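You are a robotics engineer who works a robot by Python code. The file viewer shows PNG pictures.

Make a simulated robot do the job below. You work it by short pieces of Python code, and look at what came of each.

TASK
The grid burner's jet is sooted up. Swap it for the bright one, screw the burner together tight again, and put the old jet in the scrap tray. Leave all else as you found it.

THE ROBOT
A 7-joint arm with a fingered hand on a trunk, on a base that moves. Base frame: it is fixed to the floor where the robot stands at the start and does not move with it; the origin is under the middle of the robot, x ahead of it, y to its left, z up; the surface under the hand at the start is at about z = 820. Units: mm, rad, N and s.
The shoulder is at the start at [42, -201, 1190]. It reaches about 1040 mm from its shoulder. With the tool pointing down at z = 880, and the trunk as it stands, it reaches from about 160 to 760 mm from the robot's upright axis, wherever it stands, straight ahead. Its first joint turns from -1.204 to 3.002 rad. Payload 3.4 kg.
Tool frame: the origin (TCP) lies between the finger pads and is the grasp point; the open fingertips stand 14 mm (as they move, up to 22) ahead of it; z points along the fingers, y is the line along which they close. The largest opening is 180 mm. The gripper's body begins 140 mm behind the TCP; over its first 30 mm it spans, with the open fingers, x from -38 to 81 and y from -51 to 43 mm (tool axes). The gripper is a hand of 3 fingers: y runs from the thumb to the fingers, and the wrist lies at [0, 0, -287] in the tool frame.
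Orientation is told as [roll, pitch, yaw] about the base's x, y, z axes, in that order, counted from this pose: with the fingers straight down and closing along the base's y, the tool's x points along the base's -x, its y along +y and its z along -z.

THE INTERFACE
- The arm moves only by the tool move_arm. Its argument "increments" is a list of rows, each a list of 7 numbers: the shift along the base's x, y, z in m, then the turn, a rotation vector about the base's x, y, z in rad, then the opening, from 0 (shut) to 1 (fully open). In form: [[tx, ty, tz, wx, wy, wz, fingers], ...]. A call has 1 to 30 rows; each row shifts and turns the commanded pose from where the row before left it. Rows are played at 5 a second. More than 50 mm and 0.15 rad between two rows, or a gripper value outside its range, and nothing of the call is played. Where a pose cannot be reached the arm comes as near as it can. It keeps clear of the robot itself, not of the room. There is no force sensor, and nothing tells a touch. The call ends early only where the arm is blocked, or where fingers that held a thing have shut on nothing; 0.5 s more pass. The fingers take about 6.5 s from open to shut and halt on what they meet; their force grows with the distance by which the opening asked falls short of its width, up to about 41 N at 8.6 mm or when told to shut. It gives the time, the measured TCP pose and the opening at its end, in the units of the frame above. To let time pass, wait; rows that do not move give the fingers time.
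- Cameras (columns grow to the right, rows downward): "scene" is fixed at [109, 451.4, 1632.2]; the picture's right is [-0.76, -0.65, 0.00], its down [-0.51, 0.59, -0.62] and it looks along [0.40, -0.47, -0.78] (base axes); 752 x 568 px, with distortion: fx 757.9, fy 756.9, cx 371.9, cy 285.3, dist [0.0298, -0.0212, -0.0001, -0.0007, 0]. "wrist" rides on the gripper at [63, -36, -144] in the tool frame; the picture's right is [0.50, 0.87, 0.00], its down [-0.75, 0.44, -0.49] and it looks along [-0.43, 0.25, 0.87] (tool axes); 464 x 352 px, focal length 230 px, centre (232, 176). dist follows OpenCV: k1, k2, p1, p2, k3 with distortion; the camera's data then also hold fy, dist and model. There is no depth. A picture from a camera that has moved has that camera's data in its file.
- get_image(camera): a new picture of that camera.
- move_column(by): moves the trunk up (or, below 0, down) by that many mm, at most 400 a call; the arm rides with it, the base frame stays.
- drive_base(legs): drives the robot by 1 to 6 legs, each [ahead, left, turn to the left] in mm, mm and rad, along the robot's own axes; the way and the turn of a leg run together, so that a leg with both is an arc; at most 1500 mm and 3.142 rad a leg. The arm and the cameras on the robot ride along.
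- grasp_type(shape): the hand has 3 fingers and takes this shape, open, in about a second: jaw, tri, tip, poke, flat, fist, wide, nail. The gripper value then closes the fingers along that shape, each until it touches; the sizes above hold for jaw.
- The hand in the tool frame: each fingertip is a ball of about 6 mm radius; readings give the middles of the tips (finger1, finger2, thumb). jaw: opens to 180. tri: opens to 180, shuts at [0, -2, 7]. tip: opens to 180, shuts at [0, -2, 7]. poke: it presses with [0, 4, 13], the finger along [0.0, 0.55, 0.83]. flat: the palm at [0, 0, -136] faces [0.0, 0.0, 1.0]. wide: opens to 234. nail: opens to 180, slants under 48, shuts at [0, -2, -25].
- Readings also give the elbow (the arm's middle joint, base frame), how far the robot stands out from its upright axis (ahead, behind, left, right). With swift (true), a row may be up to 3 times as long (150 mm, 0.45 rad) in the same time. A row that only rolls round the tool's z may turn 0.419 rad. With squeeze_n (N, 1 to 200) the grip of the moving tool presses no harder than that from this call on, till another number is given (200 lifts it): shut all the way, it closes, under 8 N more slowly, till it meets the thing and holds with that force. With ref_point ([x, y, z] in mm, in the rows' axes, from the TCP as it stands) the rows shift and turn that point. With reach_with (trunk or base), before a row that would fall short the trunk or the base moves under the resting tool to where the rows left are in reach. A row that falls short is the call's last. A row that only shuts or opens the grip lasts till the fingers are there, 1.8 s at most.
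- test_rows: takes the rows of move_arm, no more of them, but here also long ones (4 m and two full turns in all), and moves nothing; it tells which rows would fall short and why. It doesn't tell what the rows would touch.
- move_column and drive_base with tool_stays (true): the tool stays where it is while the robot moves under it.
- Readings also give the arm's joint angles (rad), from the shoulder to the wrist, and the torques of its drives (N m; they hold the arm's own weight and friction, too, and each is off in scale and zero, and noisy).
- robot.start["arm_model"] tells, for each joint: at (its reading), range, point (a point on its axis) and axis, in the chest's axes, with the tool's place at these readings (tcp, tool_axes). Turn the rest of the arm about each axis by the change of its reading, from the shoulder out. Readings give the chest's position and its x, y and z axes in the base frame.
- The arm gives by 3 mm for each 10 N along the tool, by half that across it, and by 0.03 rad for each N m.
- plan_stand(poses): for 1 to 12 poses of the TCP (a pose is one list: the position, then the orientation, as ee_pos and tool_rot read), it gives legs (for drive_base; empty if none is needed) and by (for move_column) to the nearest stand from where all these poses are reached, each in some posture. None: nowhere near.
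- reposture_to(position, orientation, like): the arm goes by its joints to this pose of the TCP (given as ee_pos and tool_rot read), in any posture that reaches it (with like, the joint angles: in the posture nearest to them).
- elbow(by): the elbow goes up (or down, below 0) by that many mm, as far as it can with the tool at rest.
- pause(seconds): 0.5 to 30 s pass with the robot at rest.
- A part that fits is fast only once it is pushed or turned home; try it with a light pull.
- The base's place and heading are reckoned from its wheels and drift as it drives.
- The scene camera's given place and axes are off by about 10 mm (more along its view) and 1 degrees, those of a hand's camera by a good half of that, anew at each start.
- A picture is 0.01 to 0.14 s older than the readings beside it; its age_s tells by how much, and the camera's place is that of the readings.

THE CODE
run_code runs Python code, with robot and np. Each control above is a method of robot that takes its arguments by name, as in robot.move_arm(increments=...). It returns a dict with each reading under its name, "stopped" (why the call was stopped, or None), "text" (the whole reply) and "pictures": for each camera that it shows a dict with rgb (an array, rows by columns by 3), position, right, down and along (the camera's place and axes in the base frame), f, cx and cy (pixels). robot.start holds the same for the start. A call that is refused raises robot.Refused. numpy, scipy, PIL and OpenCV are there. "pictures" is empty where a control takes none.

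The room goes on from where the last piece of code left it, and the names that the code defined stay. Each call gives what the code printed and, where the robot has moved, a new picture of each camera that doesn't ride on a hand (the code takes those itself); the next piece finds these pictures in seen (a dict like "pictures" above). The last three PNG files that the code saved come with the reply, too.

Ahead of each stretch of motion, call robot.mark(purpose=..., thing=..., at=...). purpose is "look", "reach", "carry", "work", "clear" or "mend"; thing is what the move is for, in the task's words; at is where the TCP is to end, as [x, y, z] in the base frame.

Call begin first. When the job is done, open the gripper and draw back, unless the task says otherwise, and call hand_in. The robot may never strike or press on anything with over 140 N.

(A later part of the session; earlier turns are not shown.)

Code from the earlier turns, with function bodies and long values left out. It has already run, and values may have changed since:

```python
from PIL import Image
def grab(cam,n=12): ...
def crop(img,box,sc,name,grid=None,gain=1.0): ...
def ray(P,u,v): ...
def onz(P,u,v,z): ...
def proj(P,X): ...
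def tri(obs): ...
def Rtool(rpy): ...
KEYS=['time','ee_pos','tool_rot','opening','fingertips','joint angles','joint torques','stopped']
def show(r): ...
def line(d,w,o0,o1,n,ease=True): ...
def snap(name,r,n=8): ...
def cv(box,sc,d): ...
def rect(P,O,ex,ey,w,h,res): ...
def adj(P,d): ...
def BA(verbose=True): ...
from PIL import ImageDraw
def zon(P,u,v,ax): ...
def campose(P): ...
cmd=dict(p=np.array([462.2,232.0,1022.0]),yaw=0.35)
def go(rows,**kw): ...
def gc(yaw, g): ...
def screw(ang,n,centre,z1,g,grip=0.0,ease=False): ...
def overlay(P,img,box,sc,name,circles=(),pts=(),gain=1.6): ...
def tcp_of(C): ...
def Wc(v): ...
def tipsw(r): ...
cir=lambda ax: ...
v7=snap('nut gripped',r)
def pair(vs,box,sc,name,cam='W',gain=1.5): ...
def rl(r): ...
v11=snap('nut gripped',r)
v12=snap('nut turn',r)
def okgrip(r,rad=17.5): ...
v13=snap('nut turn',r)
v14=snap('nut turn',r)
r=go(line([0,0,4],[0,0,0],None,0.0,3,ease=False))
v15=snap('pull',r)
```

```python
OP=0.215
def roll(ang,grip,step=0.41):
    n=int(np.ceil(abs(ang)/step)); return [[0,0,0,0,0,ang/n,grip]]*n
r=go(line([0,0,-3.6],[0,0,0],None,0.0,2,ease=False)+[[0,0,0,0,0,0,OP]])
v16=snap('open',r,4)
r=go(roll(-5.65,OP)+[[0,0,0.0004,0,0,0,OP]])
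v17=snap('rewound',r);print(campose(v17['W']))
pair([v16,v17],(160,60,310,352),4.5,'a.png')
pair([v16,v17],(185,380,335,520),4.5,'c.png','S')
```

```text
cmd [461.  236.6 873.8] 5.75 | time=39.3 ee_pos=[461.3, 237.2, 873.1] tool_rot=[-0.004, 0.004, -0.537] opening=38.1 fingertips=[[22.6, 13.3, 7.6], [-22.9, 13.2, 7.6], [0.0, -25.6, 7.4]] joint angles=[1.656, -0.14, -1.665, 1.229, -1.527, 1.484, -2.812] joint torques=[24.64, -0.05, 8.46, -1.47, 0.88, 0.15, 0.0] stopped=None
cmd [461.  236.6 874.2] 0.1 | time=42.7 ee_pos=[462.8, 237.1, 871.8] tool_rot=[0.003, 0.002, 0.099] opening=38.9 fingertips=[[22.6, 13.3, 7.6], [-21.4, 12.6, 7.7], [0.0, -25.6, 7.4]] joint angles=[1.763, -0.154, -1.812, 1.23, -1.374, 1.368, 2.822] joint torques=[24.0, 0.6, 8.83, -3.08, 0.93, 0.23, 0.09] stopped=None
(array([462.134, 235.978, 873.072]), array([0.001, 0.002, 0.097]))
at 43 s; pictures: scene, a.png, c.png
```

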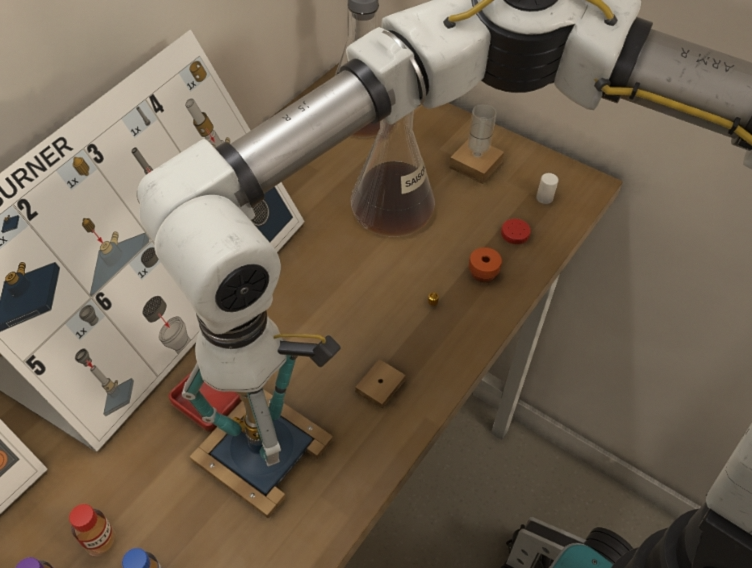

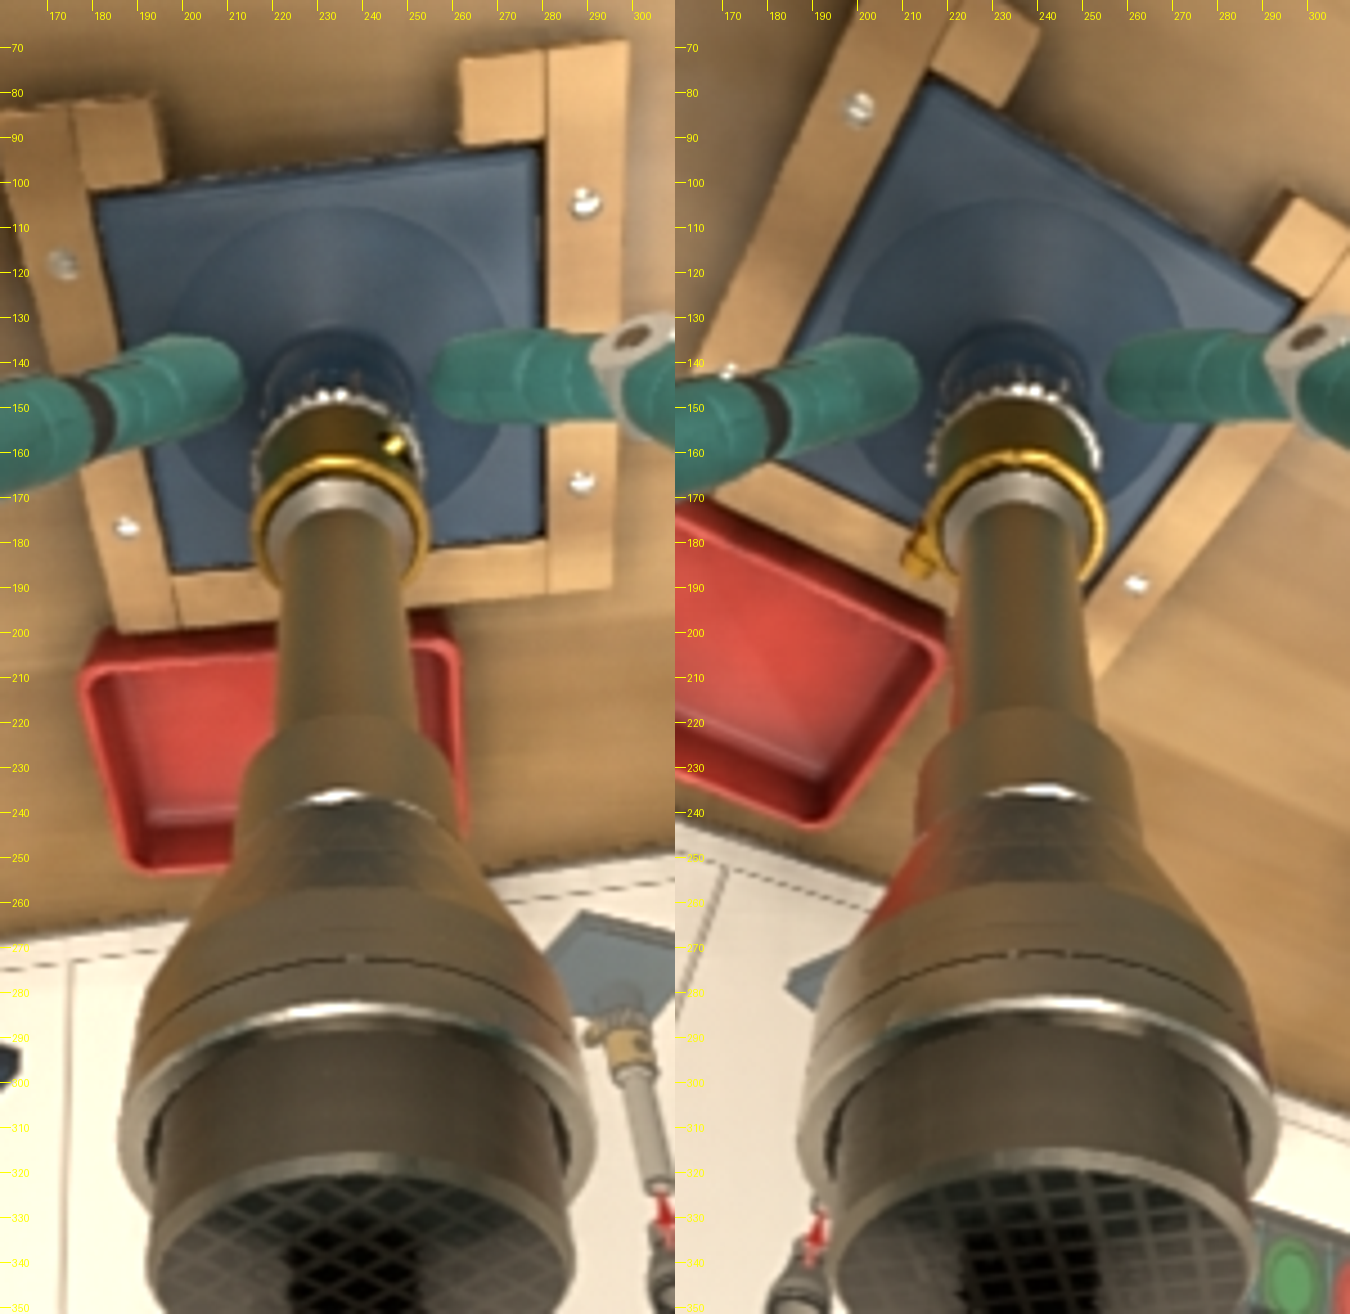

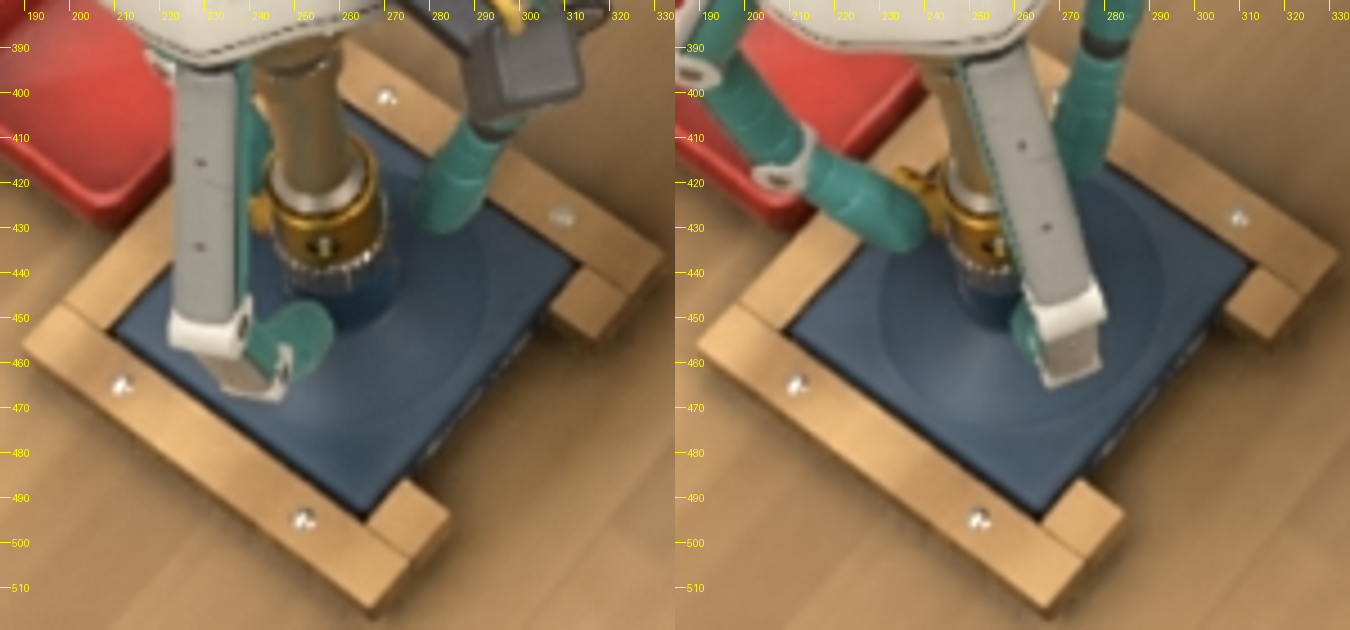

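```python
r=go([[0,0,0.0005,0,0,0,OP-0.03],[0,0,0,0,0,0,0.0]],squeeze_n=11)
v18=snap('grip2',r,4)
r=go(line([0,0,0.5],[0,0,2.8],None,0.0,19,ease=False));print(rl(r))
v19=snap('turn',r,4)
if okgrip(r):
    r=go(line([0,0,0.5],[0,0,2.8],None,0.0,19,ease=False))
    v20=snap('turn',r,6);print(rl(r))
    if okgrip(r):
        r=go(line([0,0,4],[0,0,0],None,0.0,3,ease=False))
v21=snap('pull',r);print(rl(r))
pair([v20,v21],(160,60,310,352),4.5,'a.png')
pair([v20,v21],(185,380,335,520),4.5,'c.png','S')
```

```text
cmd [461.  236.6 874.7] 0.1 | time=43.7 ee_pos=[461.7, 236.2, 872.6] tool_rot=[0.003, 0.003, 0.1] opening=30.0 fingertips=[[14.8, 8.5, 6.0], [-16.6, 8.9, 6.4], [-0.7, -18.3, 6.1]] joint angles=[1.761, -0.154, -1.81, 1.232, -1.374, 1.368, 2.822] joint torques=[24.25, 1.48, 8.27, -2.87, 0.78, 0.27, 0.01] stopped=None
cmd [461.  236.6 875.2] 2.9 | time=48.1 ee_pos=[461.0, 236.4, 872.6] tool_rot=[-0.001, -0.005, 2.9] opening=30.0 fingertips=[[16.0, 8.4, 5.5], [-15.4, 8.6, 5.4], [-0.7, -18.3, 6.1]] joint angles=[1.691, -0.14, -1.714, 1.232, -1.477, 1.443, 0.031] joint torques=[23.5, 0.45, 9.22, -1.09, 1.0, 0.38, 0.0] stopped=None
('radial', array([18.056, 17.636, 18.3  ]), 'lateral', array([-0.726,  0.252, -0.7  ]), 'z', array([5.5, 5.4, 6.1]))
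cmd [461.  236.6 875.7] 5.7 | time=52.5 ee_pos=[461.5, 236.2, 873.7] tool_rot=[-0.003, 0.001, -0.583] opening=29.8 fingertips=[[16.4, 8.4, 6.5], [-15.4, 8.6, 5.4], [-0.7, -18.3, 6.1]] joint angles=[1.658, -0.141, -1.667, 1.225, -1.529, 1.487, -2.766] joint torques=[24.1, 0.0, 8.62, -1.09, 0.76, 0.08, -0.04] stopped=None
('radial', array([18.402, 17.636, 18.3  ]), 'lateral', array([-0.926,  0.252, -0.7  ]), 'z', array([6.5, 5.4, 6.1]))
cmd [461.  236.6 879.7] 5.7 | time=53.3 ee_pos=[461.7, 237.7, 873.3] tool_rot=[-0.003, 0.003, -0.583] opening=29.8 fingertips=[[16.4, 8.4, 6.5], [-15.4, 8.6, 5.4], [-0.7, -18.3, 6.1]] joint angles=[1.658, -0.14, -1.665, 1.225, -1.527, 1.487, -2.766] joint torques=[26.26, -0.6, 10.49, -2.22, 1.11, 0.14, -0.03] stopped=None
('radial', array([18.402, 17.636, 18.3  ]), 'lateral', array([-0.926,  0.252, -0.7  ]), 'z', array([6.5, 5.4, 6.1]))
at 53 s; pictures: scene, a.png, c.png
```

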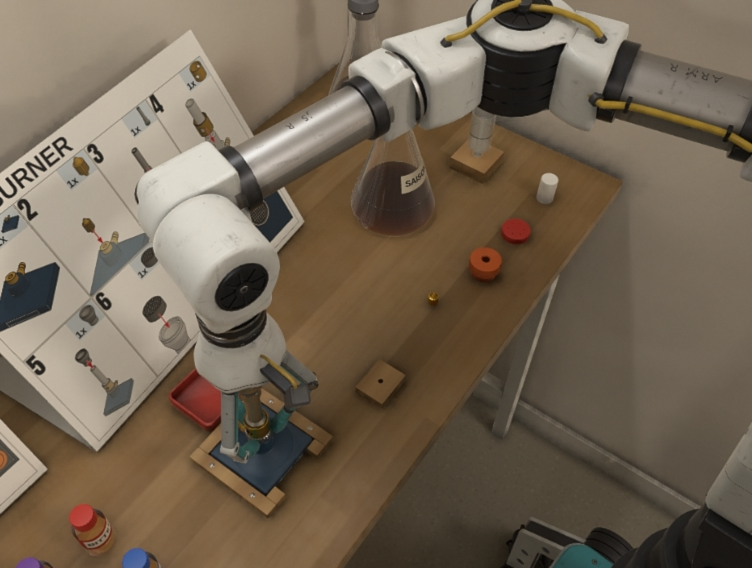

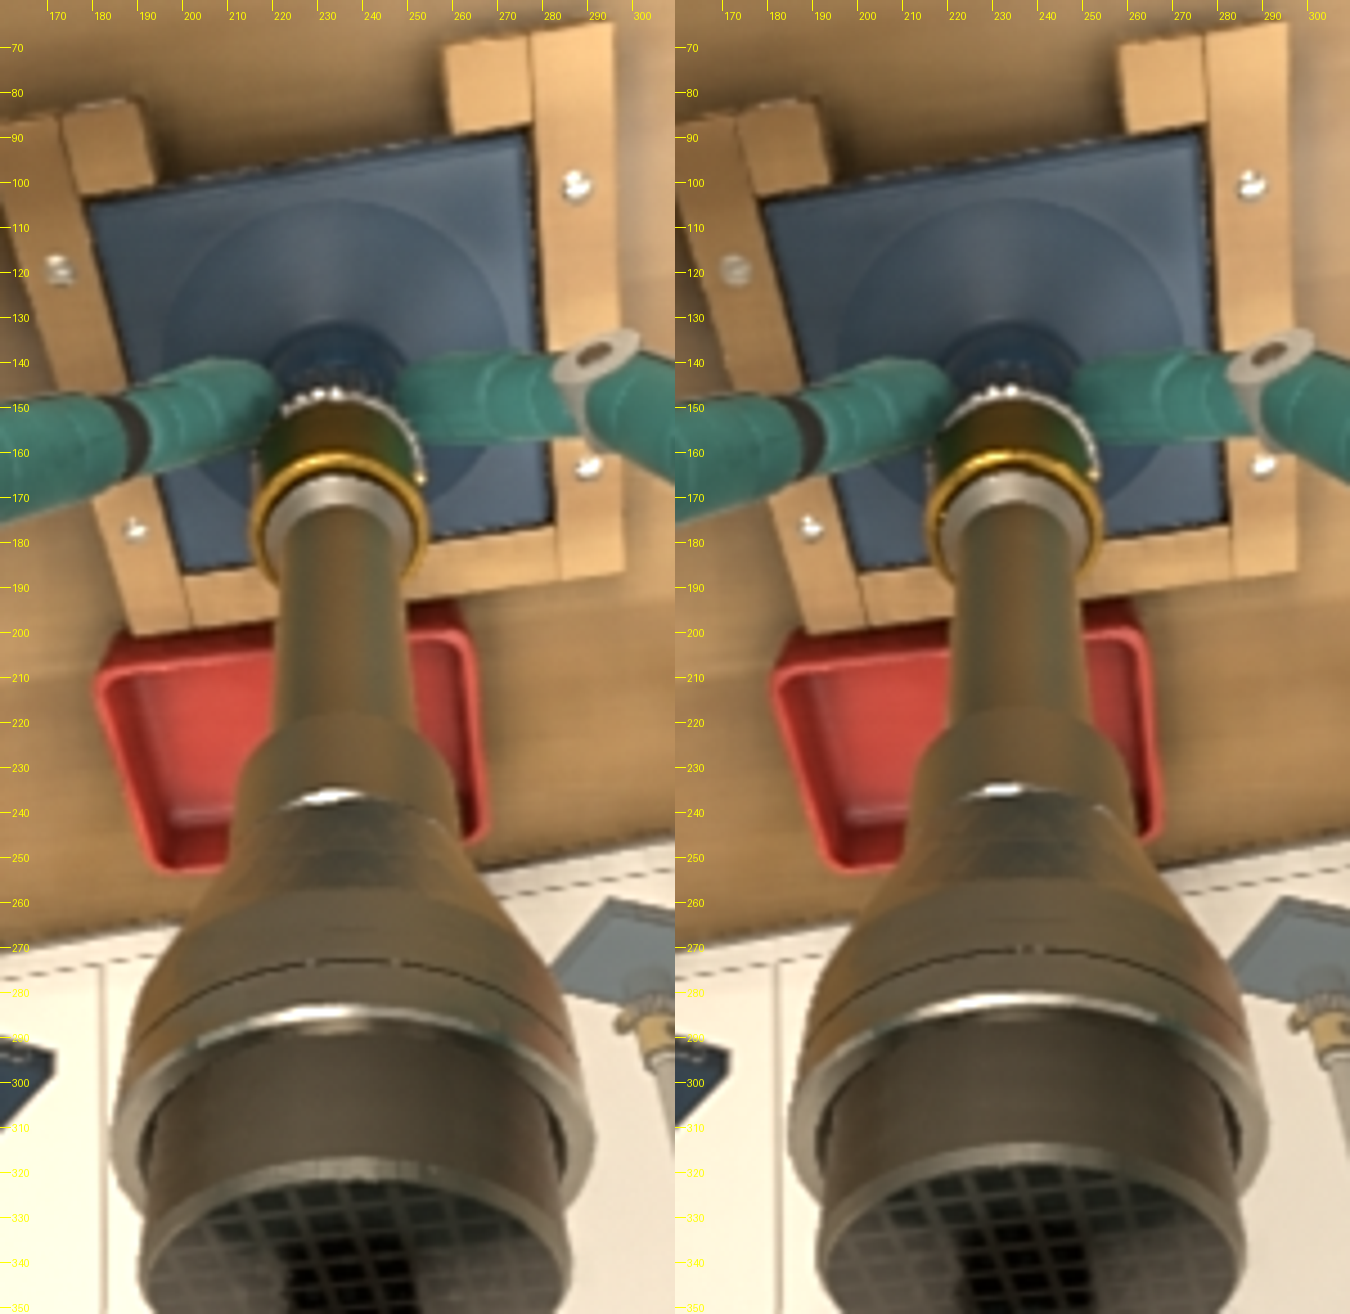

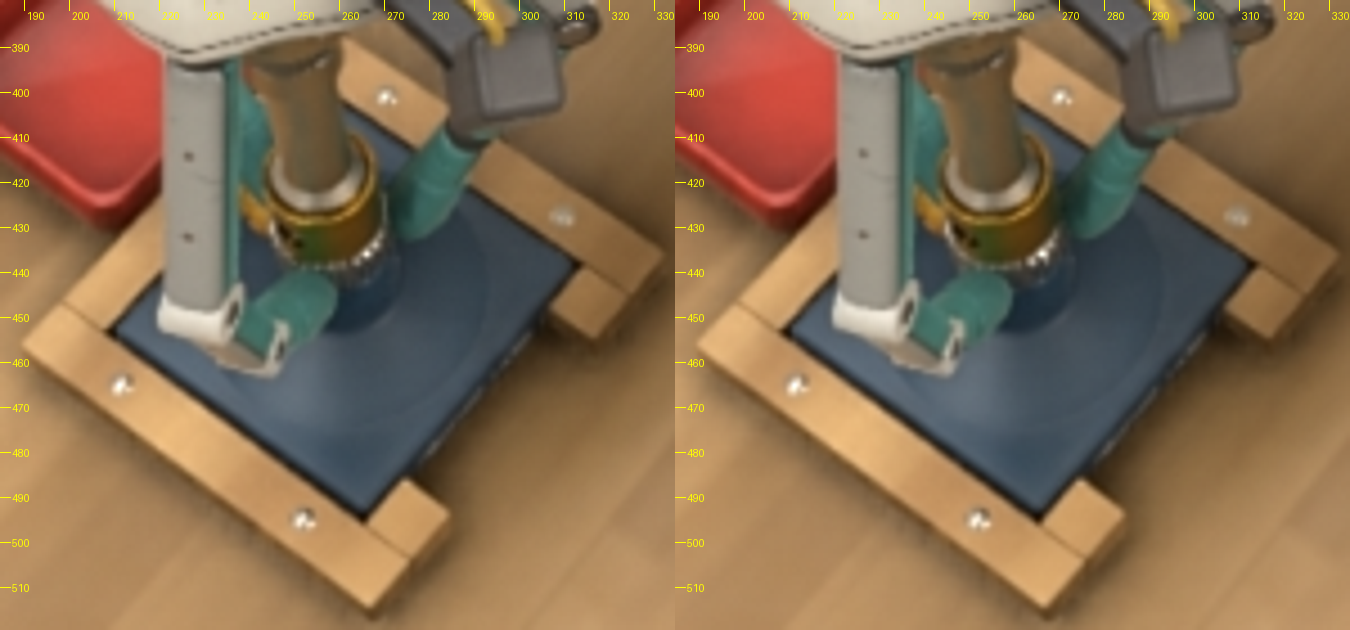

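```python
def wait(s=0.5):
    r=robot.pause(seconds=s);print('cmd',cmd['p'],round(cmd['yaw'],3),'|',' '.join(f"{k}={r.get(k)}" for k in KEYS));return r
r=wait()
v22=snap('pull',r);print(rl(r))
pair([v20,v22],(160,60,310,352),4.5,'a.png')
pair([v20,v22],(185,380,335,520),4.5,'c.png','S')
```

```text
cmd [461.  236.6 879.7] 5.7 | time=53.8 ee_pos=[462.2, 237.9, 873.8] tool_rot=[-0.003, 0.003, -0.583] opening=30.1 fingertips=[[16.4, 8.4, 6.5], [-15.4, 8.6, 5.4], [-0.7, -18.3, 6.1]] joint angles=[1.66, -0.14, -1.663, 1.225, -1.527, 1.487, -2.766] joint torques=[27.29, -0.52, 12.05, -2.4, 1.24, 0.11, -0.06] stopped=None
('radial', array([18.402, 17.636, 18.3  ]), 'lateral', array([-0.926,  0.252, -0.7  ]), 'z', array([6.5, 5.4, 6.1]))
at 54 s; pictures: scene, a.png, c.png
```

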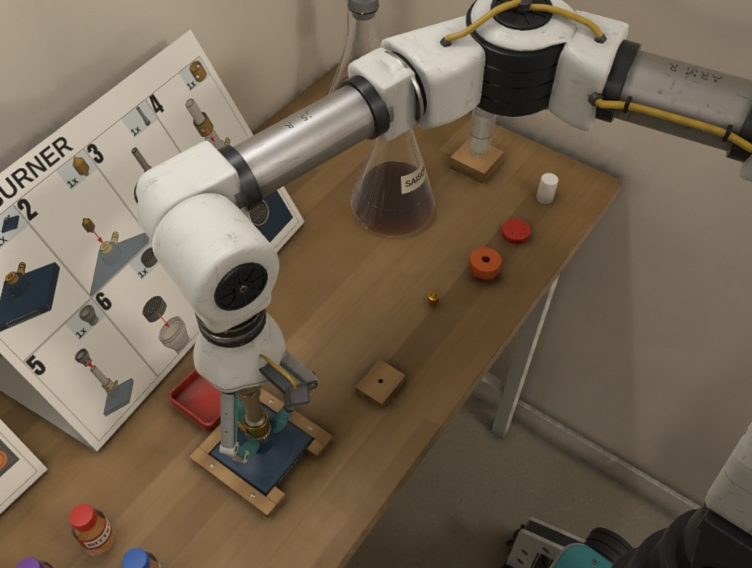

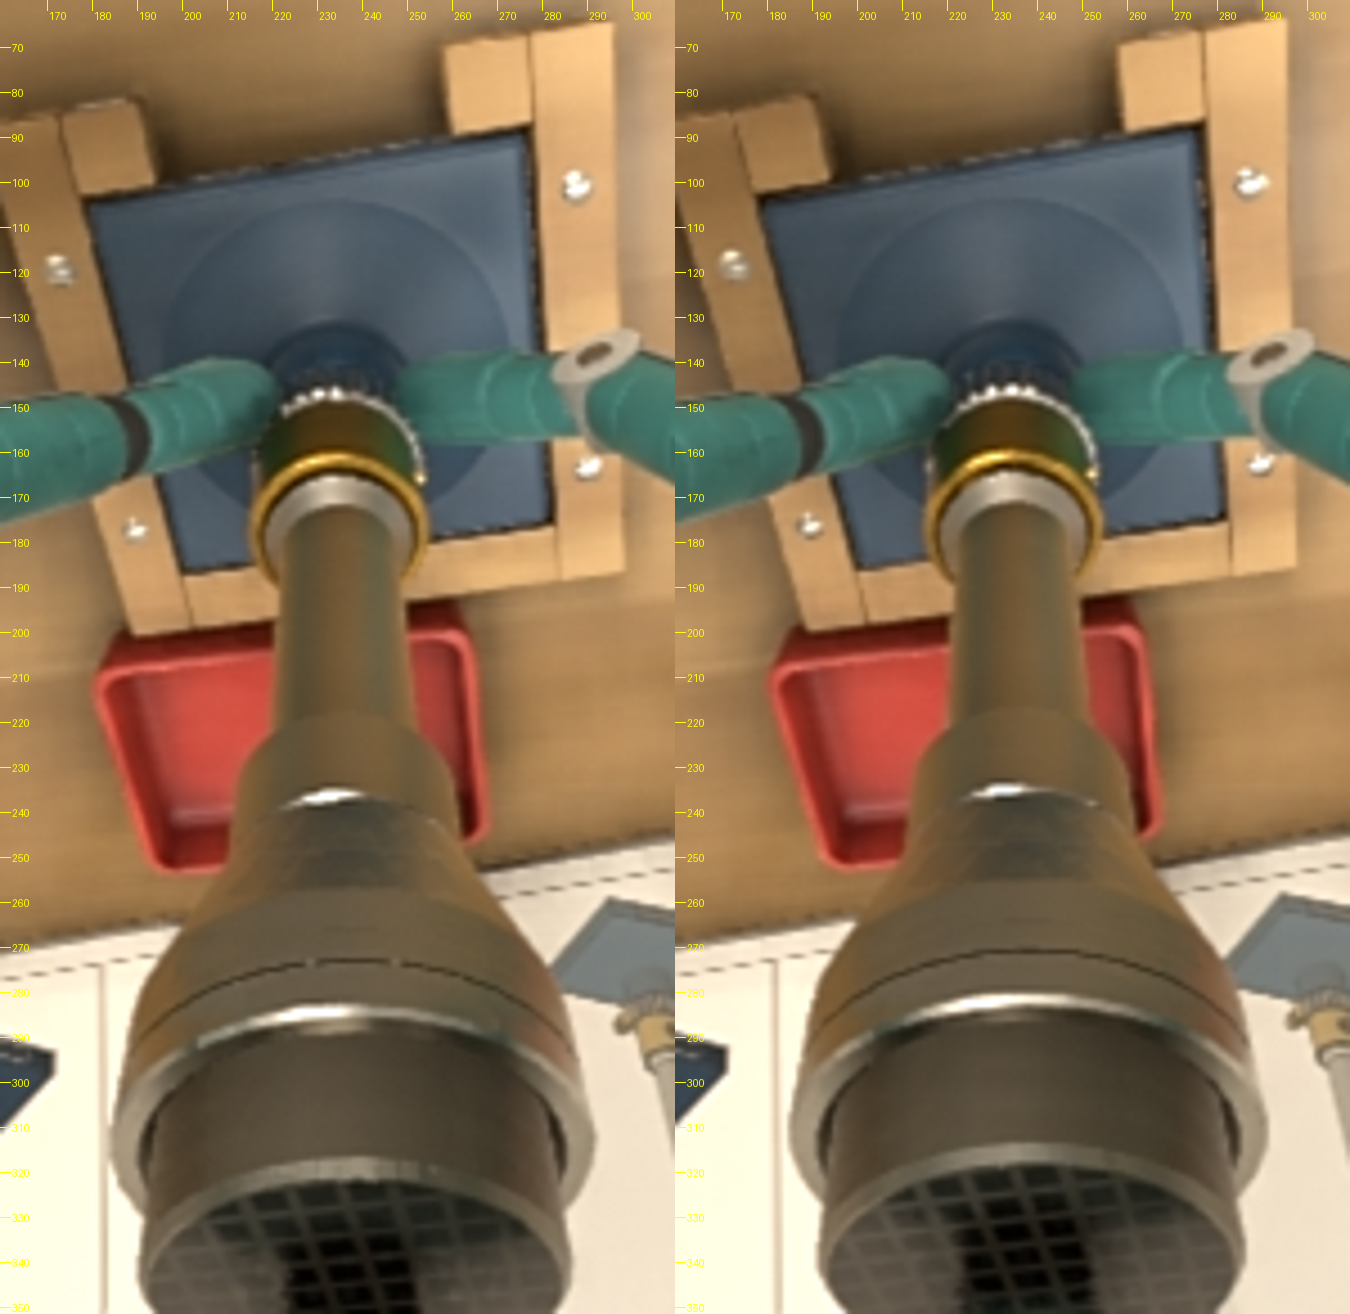

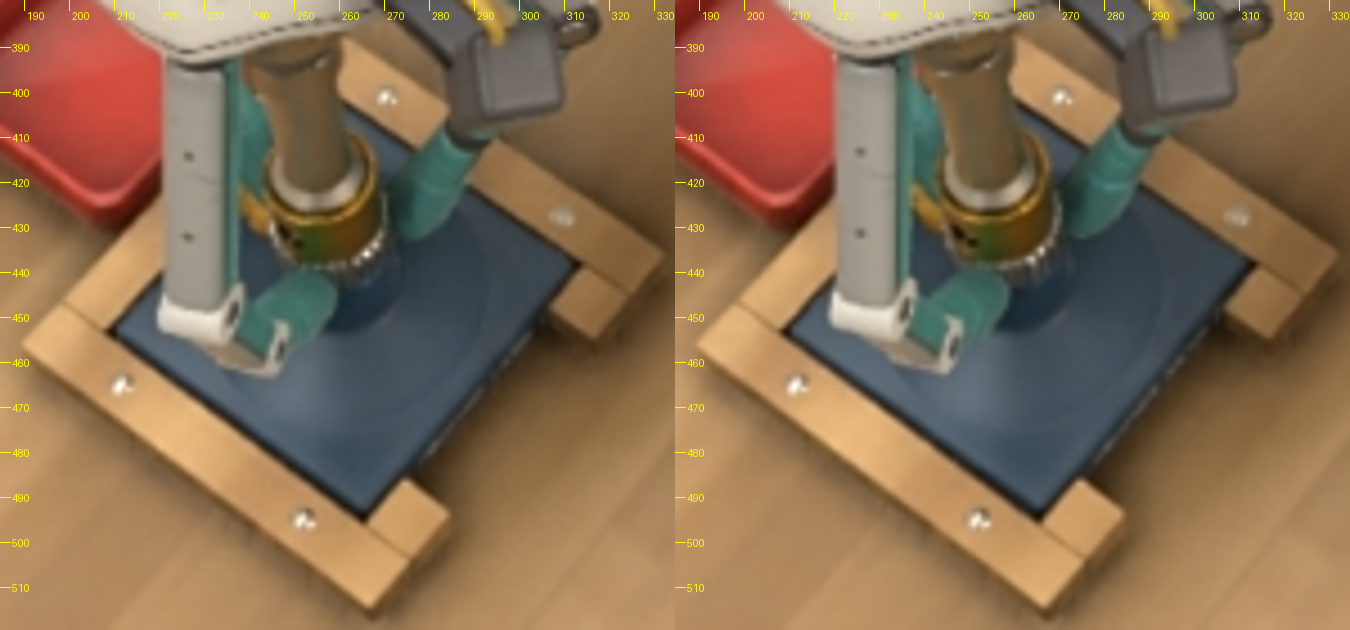

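```python
r=go(line([0,0,-4],[0,0,0],None,0.0,2,ease=False)+[[0,0,0,0,0,0,OP]]+roll(-5.6,OP)+[[0,0,0,0,0,0,OP]])
v23=snap('rewound',r,6);print(campose(v23['W']))
r=go([[0,0,0,0,0,0,0.0]]+line([0,0,1.5],[0,0,2.2],None,0.0,15,ease=False),squeeze_n=11);print(rl(r))
v24=snap('turn',r,6)
pair([v23,v24],(160,60,310,352),4.5,'a.png')
pair([v23,v24],(185,380,335,520),4.5,'c.png','S')
```

```text
cmd [461.  236.6 875.7] 0.1 | time=58.4 ee_pos=[462.5, 235.5, 872.6] tool_rot=[0.0, -0.004, 0.1] opening=38.6 fingertips=[[22.3, 13.0, 7.1], [-21.5, 12.7, 7.3], [-0.5, -25.3, 7.4]] joint angles=[1.761, -0.152, -1.805, 1.236, -1.384, 1.372, 2.827] joint torques=[23.88, 1.62, 8.61, -2.97, 0.91, 0.07, 0.05] stopped=None
(array([462.274, 236.439, 873.284]), array([-0.   , -0.003,  0.102]))
cmd [461.  236.6 877.2] 2.3 | time=63.0 ee_pos=[460.4, 238.1, 873.1] tool_rot=[0.006, -0.003, 2.294] opening=26.2 fingertips=[[16.1, 8.8, 7.6], [-16.1, 9.3, 7.4], [0.0, -17.8, 5.8]] joint angles=[1.703, -0.145, -1.726, 1.227, -1.461, 1.438, 0.637] joint torques=[24.74, 0.78, 10.26, -1.24, 1.28, 0.49, -0.03] stopped=None
('radial', array([18.343, 18.593, 17.8  ]), 'lateral', array([-0.429, -0.004,  0.   ]), 'z', array([7.6, 7.4, 5.8]))
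at 63 s; pictures: scene, a.png, c.png
```

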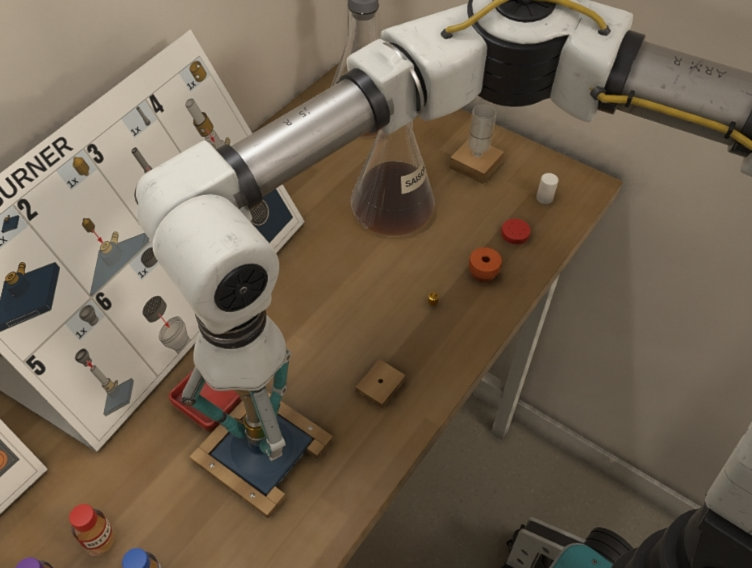

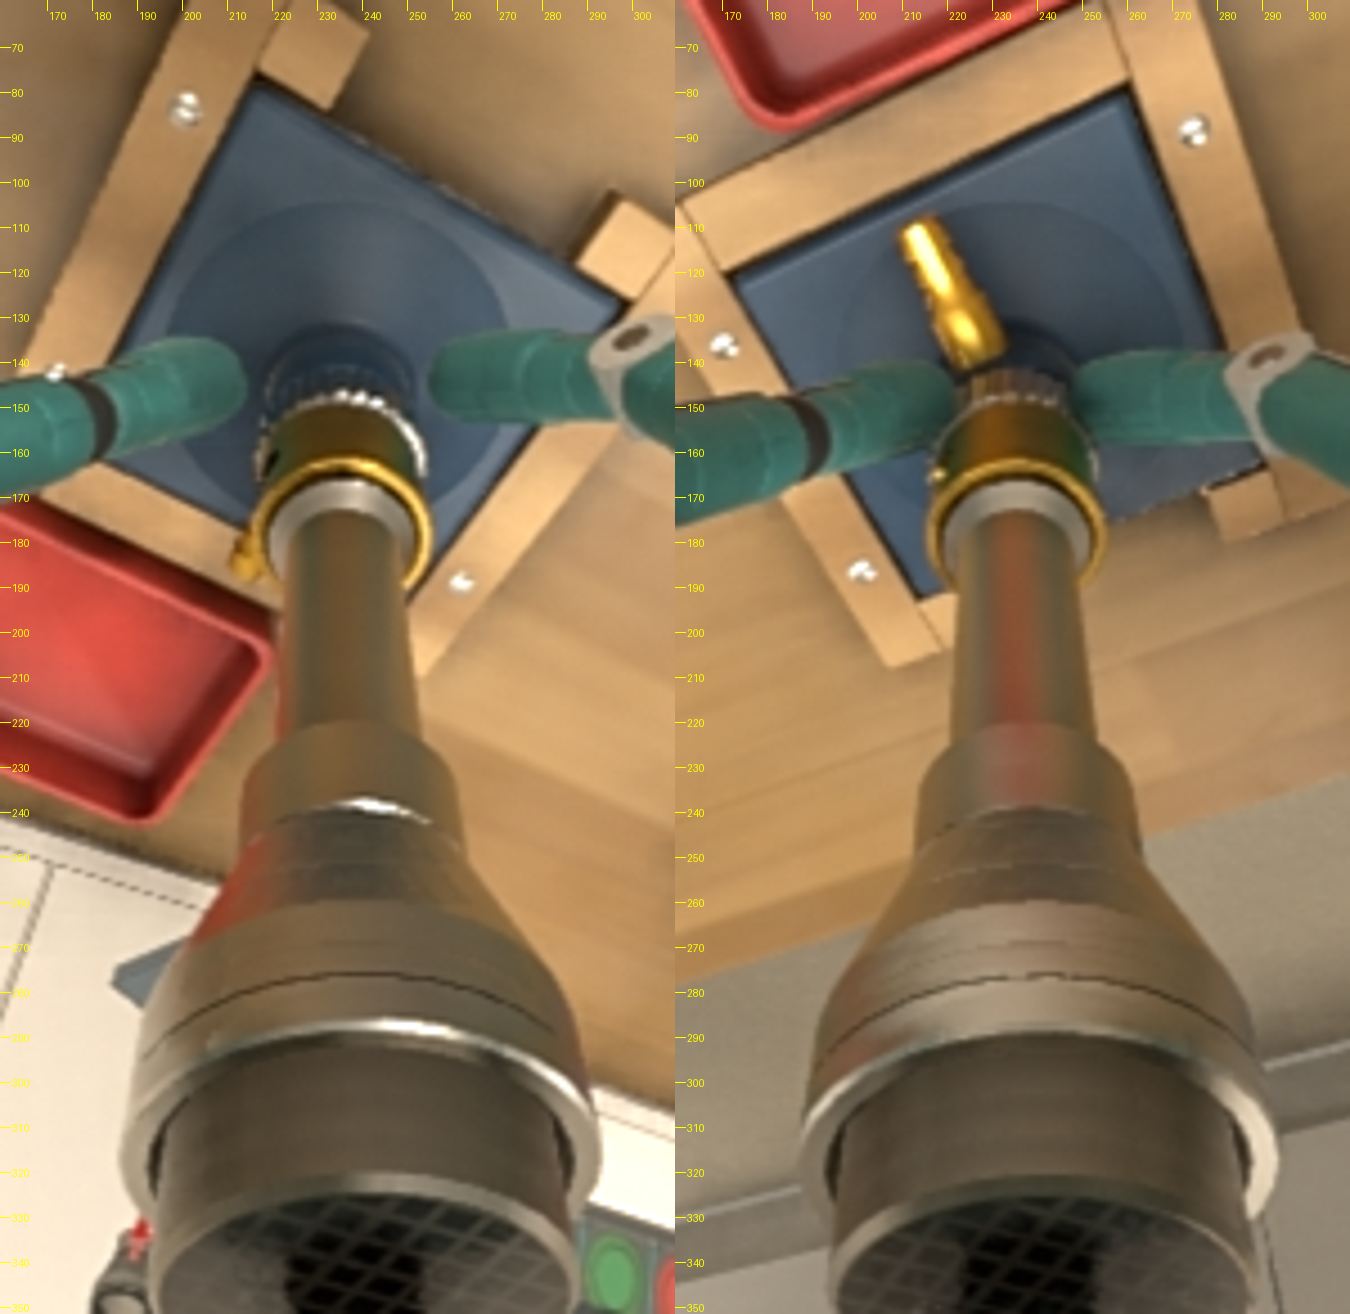

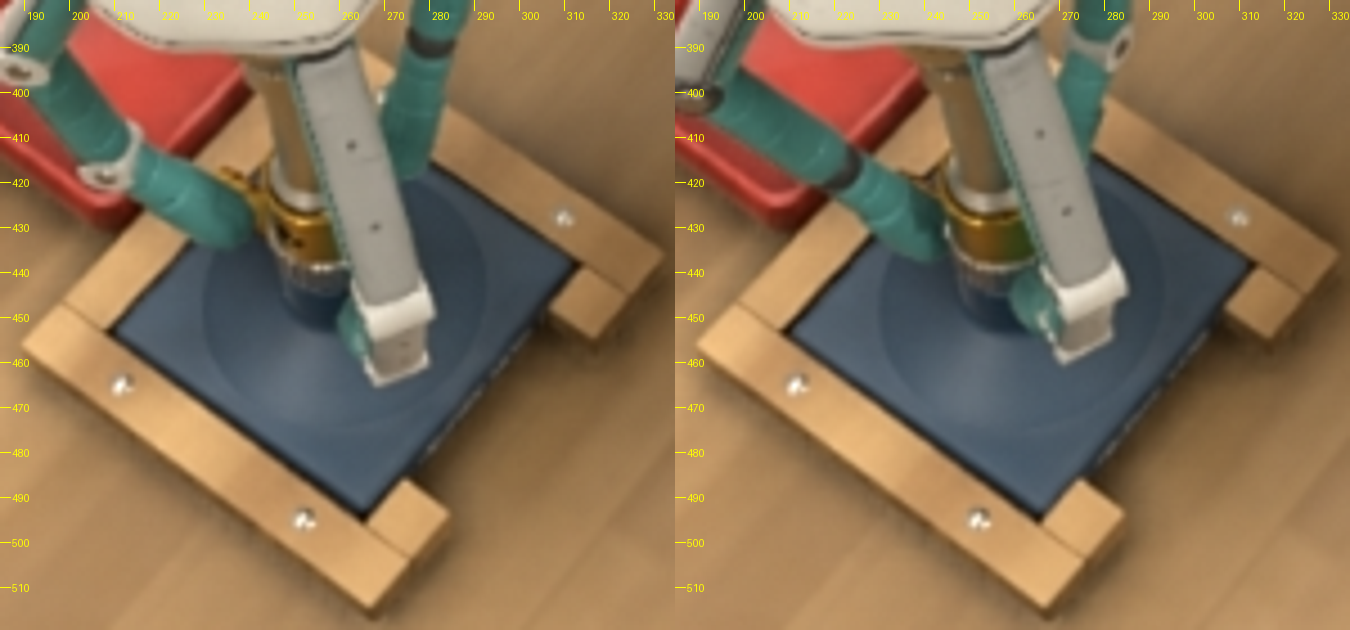

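```python
r=go(line([0,0,1.6],[0,0,3.4],None,0.0,23,ease=False)+line([0,0,2.5],[0,0,0],None,0.0,2,ease=False)+[[0,0,0,0,0,0,0]]);print(rl(r))
v25=snap('turn',r,6)
pair([v20,v25],(160,60,310,352),4.5,'a.png')
pair([v20,v25],(185,380,335,520),4.5,'c.png','S')
```

```text
cmd [461.  236.6 881.3] 5.7 | time=68.4 ee_pos=[461.7, 236.5, 876.0] tool_rot=[-0.002, 0.002, -0.589] opening=25.8 fingertips=[[16.1, 8.8, 7.6], [-16.1, 9.3, 7.4], [0.3, -16.5, 6.3]] joint angles=[1.662, -0.14, -1.66, 1.229, -1.529, 1.491, -2.759] joint torques=[27.49, -0.2, 11.72, -2.26, 1.34, 0.14, 0.07] stopped=None
('radial', array([18.343, 18.593, 16.5  ]), 'lateral', array([-0.429, -0.004,  0.3  ]), 'z', array([7.6, 7.4, 6.3]))
at 68 s; pictures: scene, a.png, c.png
```

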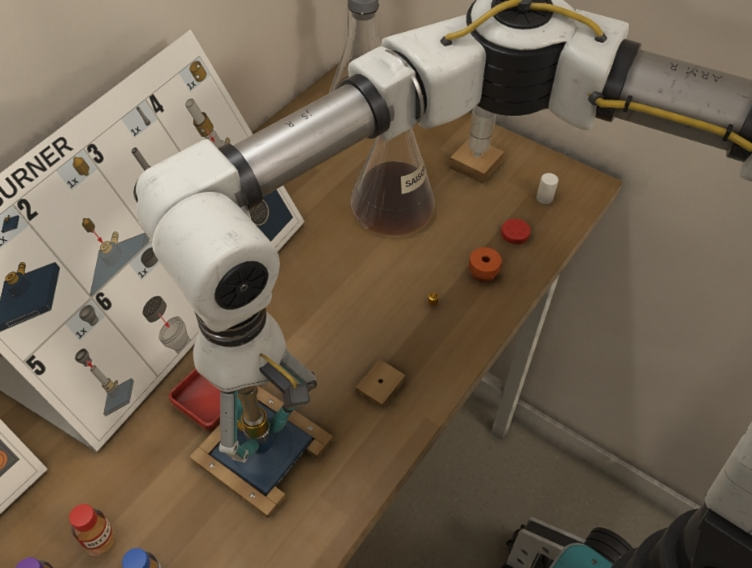

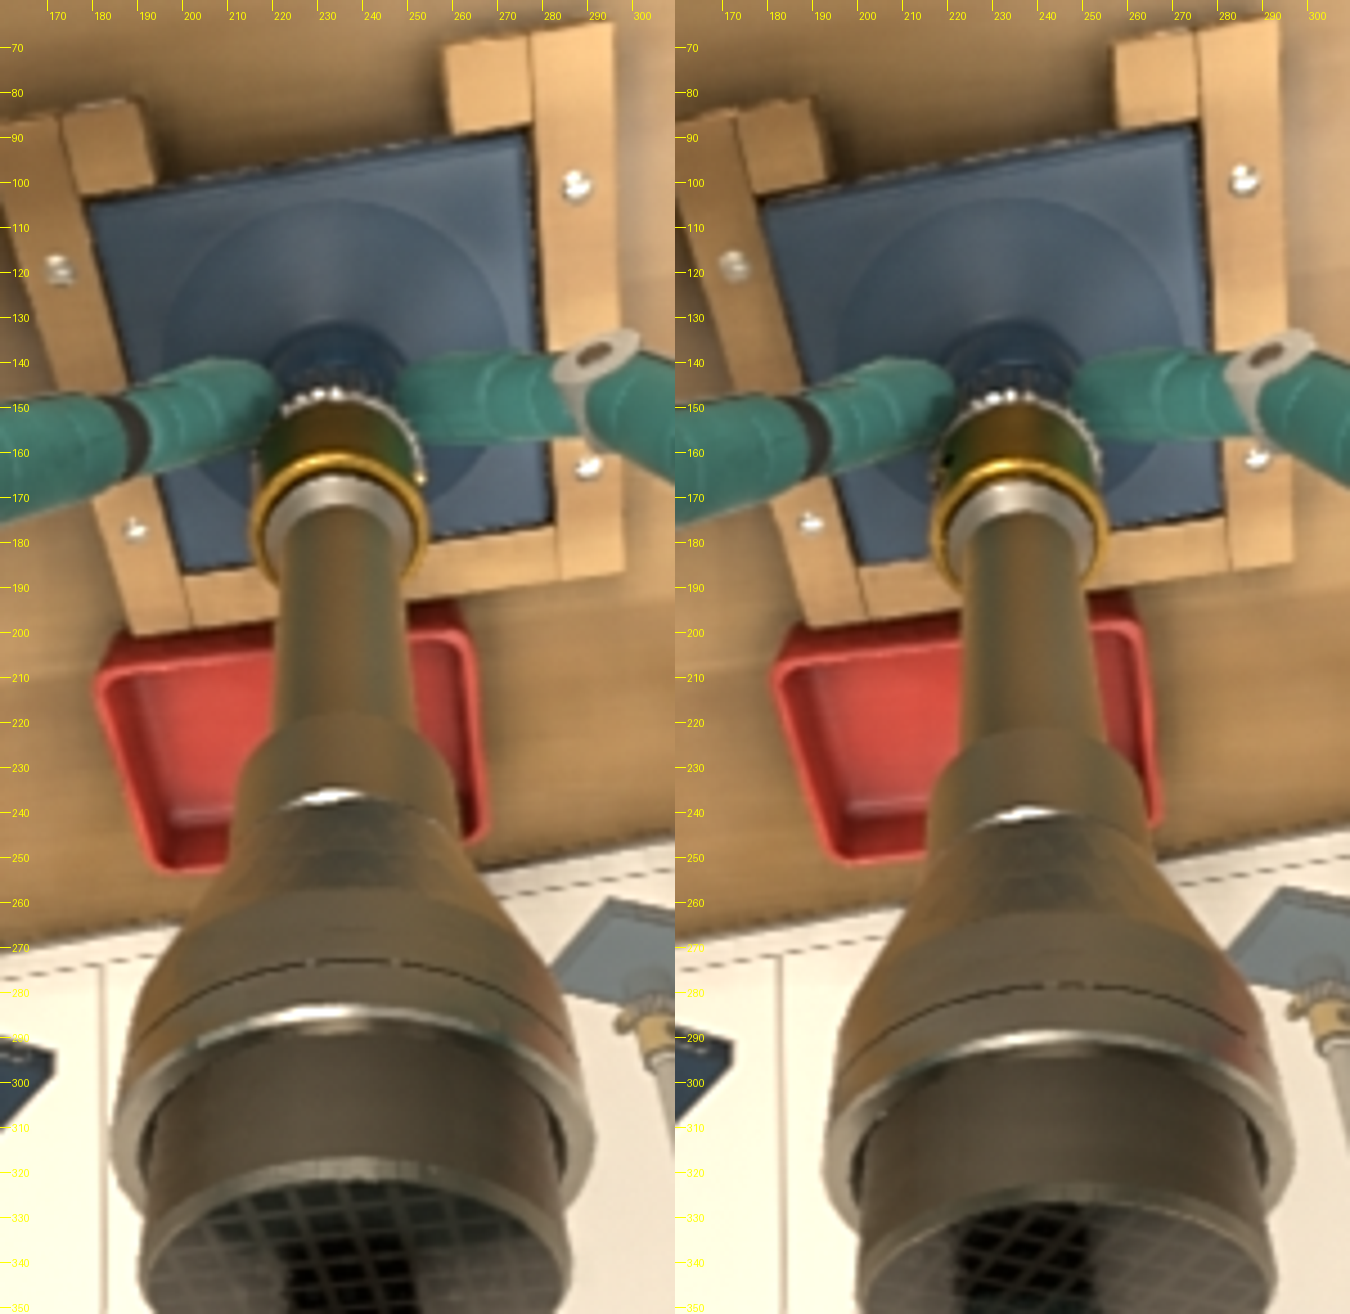

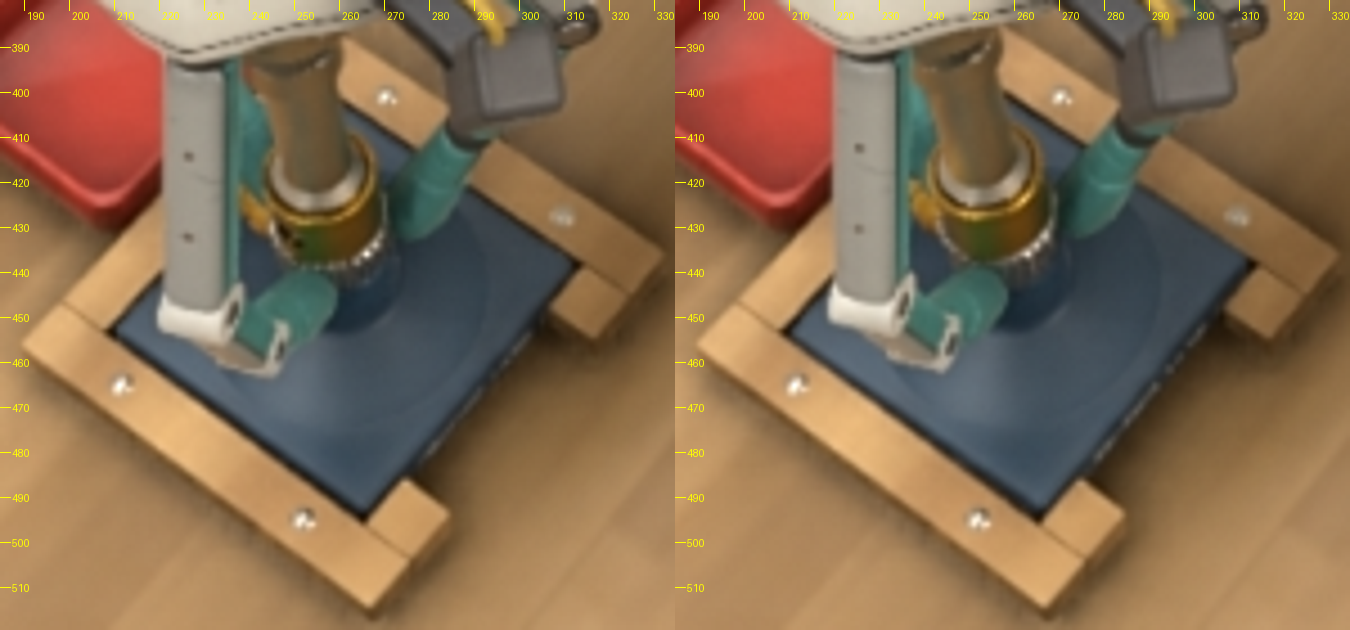

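```python
sel=[(v7,0),(v11,.6),(v13,3.45),(v14,5.4),(v18,5.4),(v19,8.2),(v20,11),(v23,11),(v24,13.2),(v25,16.6)]
ims=[]
for v,a in sel:
    im=crop(v['W']['rgb'],(226,124,244,178),8,'tmp.jpg',None,2.2).resize((144,54*18),Image.BICUBIC);ImageDraw.Draw(im).text((4,4),str(a),fill=(255,255,0));ims.append(im)
o=Image.new('RGB',(144*len(ims),ims[0].height))
for k,i in enumerate(ims):o.paste(i,(144*k,0))
o.save('a.png')
from scipy.ndimage import gaussian_filter1d
from scipy.interpolate import CubicSpline
def edge(prof,lo,hi,sign):
    cs=CubicSpline(np.arange(len(prof)),gaussian_filter1d(prof,0.7));t=np.arange(lo,hi,0.02);return t[np.argmax(sign*cs(t,1))]
def rise(v):
    I=v['W']['rgb'][:,231:238].mean(1)
    foot=edge(I[:,2],127,136,-1);col=edge(I[:,2],161,170,1);return foot,col,col-foot
for v,a in sel: print(a,np.round(rise(v),2))
```

```text
0 [131.4  164.64  33.24]
0.6 [132.6  167.24  34.64]
3.45 [131.1 166.3  35.2]
5.4 [131.98 166.06  34.08]
5.4 [131.66 165.34  33.68]
8.2 [132.14 165.38  33.24]
11 [130.88 165.32  34.44]
11 [131.4  166.34  34.94]
13.2 [129.98 166.52  36.54]
16.6 [130.56 166.68  36.12]
at 68 s; pictures: a.png
```

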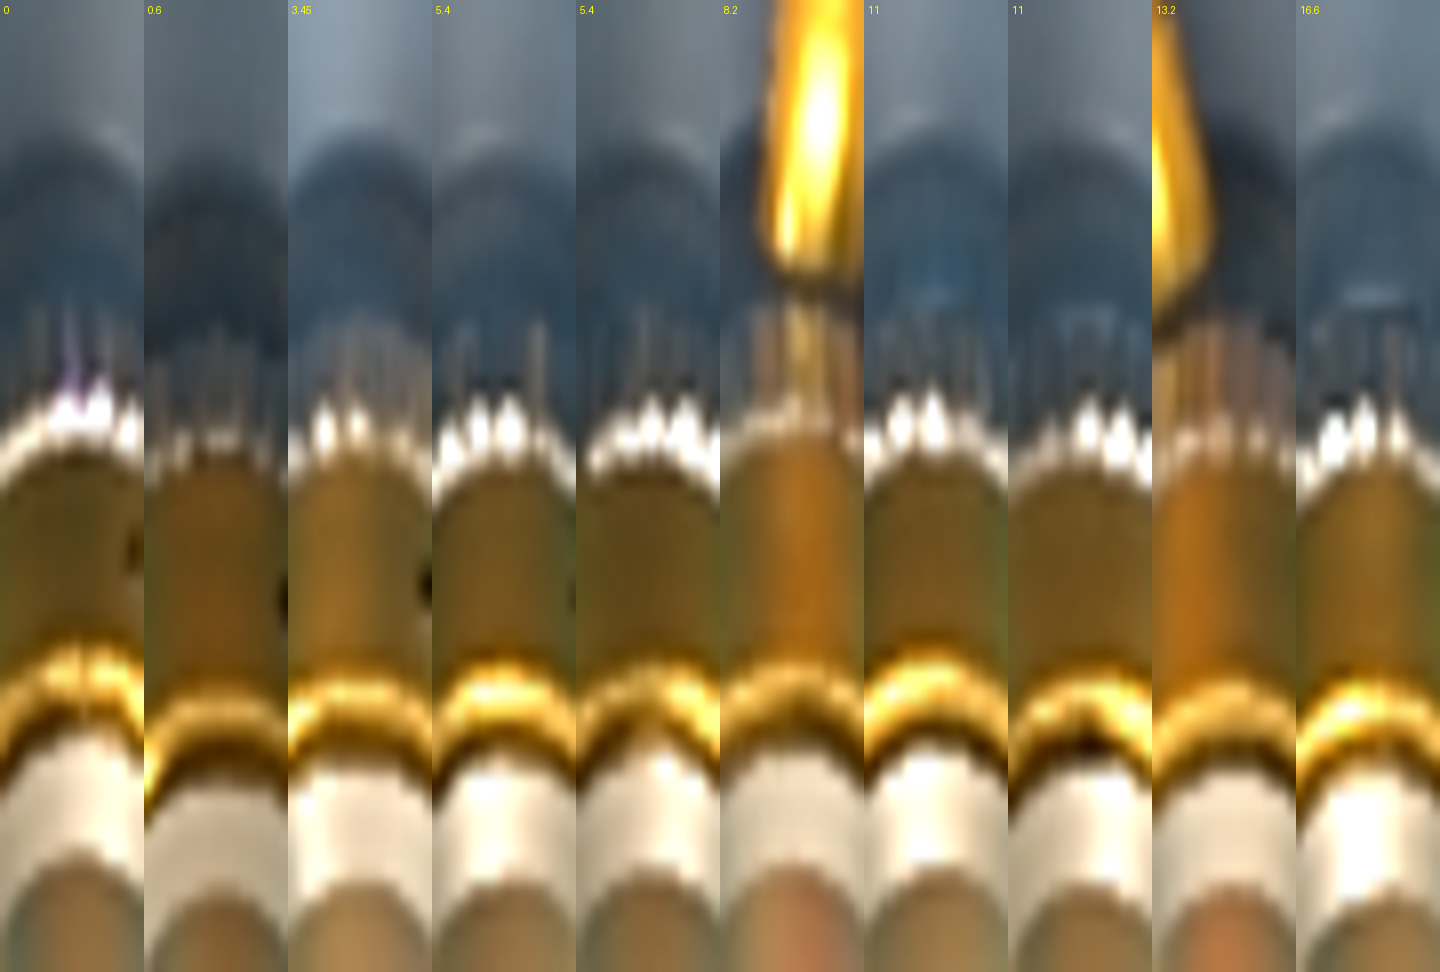

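```python
def stroke_out(down):
    r=go(line([0,0,-down],[0,0,0],None,0.0,2,ease=False)+[[0,0,0,0,0,0,OP]]+roll(-5.6,OP)+[[0,0,0,0,0,0,OP]])
    va=snap('rewound',r,6);print(campose(va['W']),rise(va))
    r=go([[0,0,0,0,0,0,0.0]]+line([0,0,0.8],[0,0,0.14],None,0.0,1,ease=False)+roll(2.66,0.0,0.34)+line([0,0,0.7],[0,0,0.14],None,0.0,1,ease=False)+roll(2.52,0.0,0.34)+line([0,0,3.2],[0,0,0.14],None,0.0,2,ease=False)+[[0,0,0,0,0,0,0]],squeeze_n=11);print(rl(r))
    vb=snap('turn',r,6);print(campose(vb['W']),rise(vb))
    pair([va,vb],(160,60,310,352),4.5,'a.png')
    pair([va,vb],(185,380,335,520),4.5,'c.png','S')
    return r,va,vb
r,v26,v27=stroke_out(3.8)
```

```text
cmd [461.  236.6 877.5] 0.1 | time=73.3 ee_pos=[462.0, 236.2, 875.3] tool_rot=[0.0, 0.0, 0.092] opening=37.8 fingertips=[[22.5, 13.4, 7.1], [-21.8, 13.3, 6.7], [-0.1, -26.0, 7.7]] joint angles=[1.766, -0.154, -1.806, 1.234, -1.374, 1.374, 2.833] joint torques=[24.28, 1.07, 8.59, -2.33, 0.9, 0.18, 0.07] stopped=None
(array([460.133, 236.436, 876.173]), array([-0.001,  0.001,  0.094])) (np.float64(130.81999999999925), np.float64(166.24000000000268), np.float64(35.42000000000343))
cmd [461.  236.6 882.2] 5.7 | time=78.8 ee_pos=[463.4, 237.2, 879.5] tool_rot=[-0.004, 0.004, -0.583] opening=23.9 fingertips=[[15.8, 9.6, 6.3], [-15.7, 9.0, 6.7], [0.1, -16.8, 6.8]] joint angles=[1.663, -0.14, -1.655, 1.225, -1.524, 1.496, -2.768] joint torques=[25.43, -0.05, 9.33, -1.11, 0.95, 0.18, -0.03] stopped=None
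('radial', array([18.483, 18.096, 16.8  ]), 'lateral', array([0.414, 0.056, 0.1  ]), 'z', array([6.3, 6.7, 6.8]))
(array([461.697, 237.034, 879.534]), array([-0.003,  0.006, -0.582])) (np.float64(128.77999999999963), np.float64(166.18000000000265), np.float64(37.40000000000302))
at 79 s; pictures: scene, a.png, c.png
```

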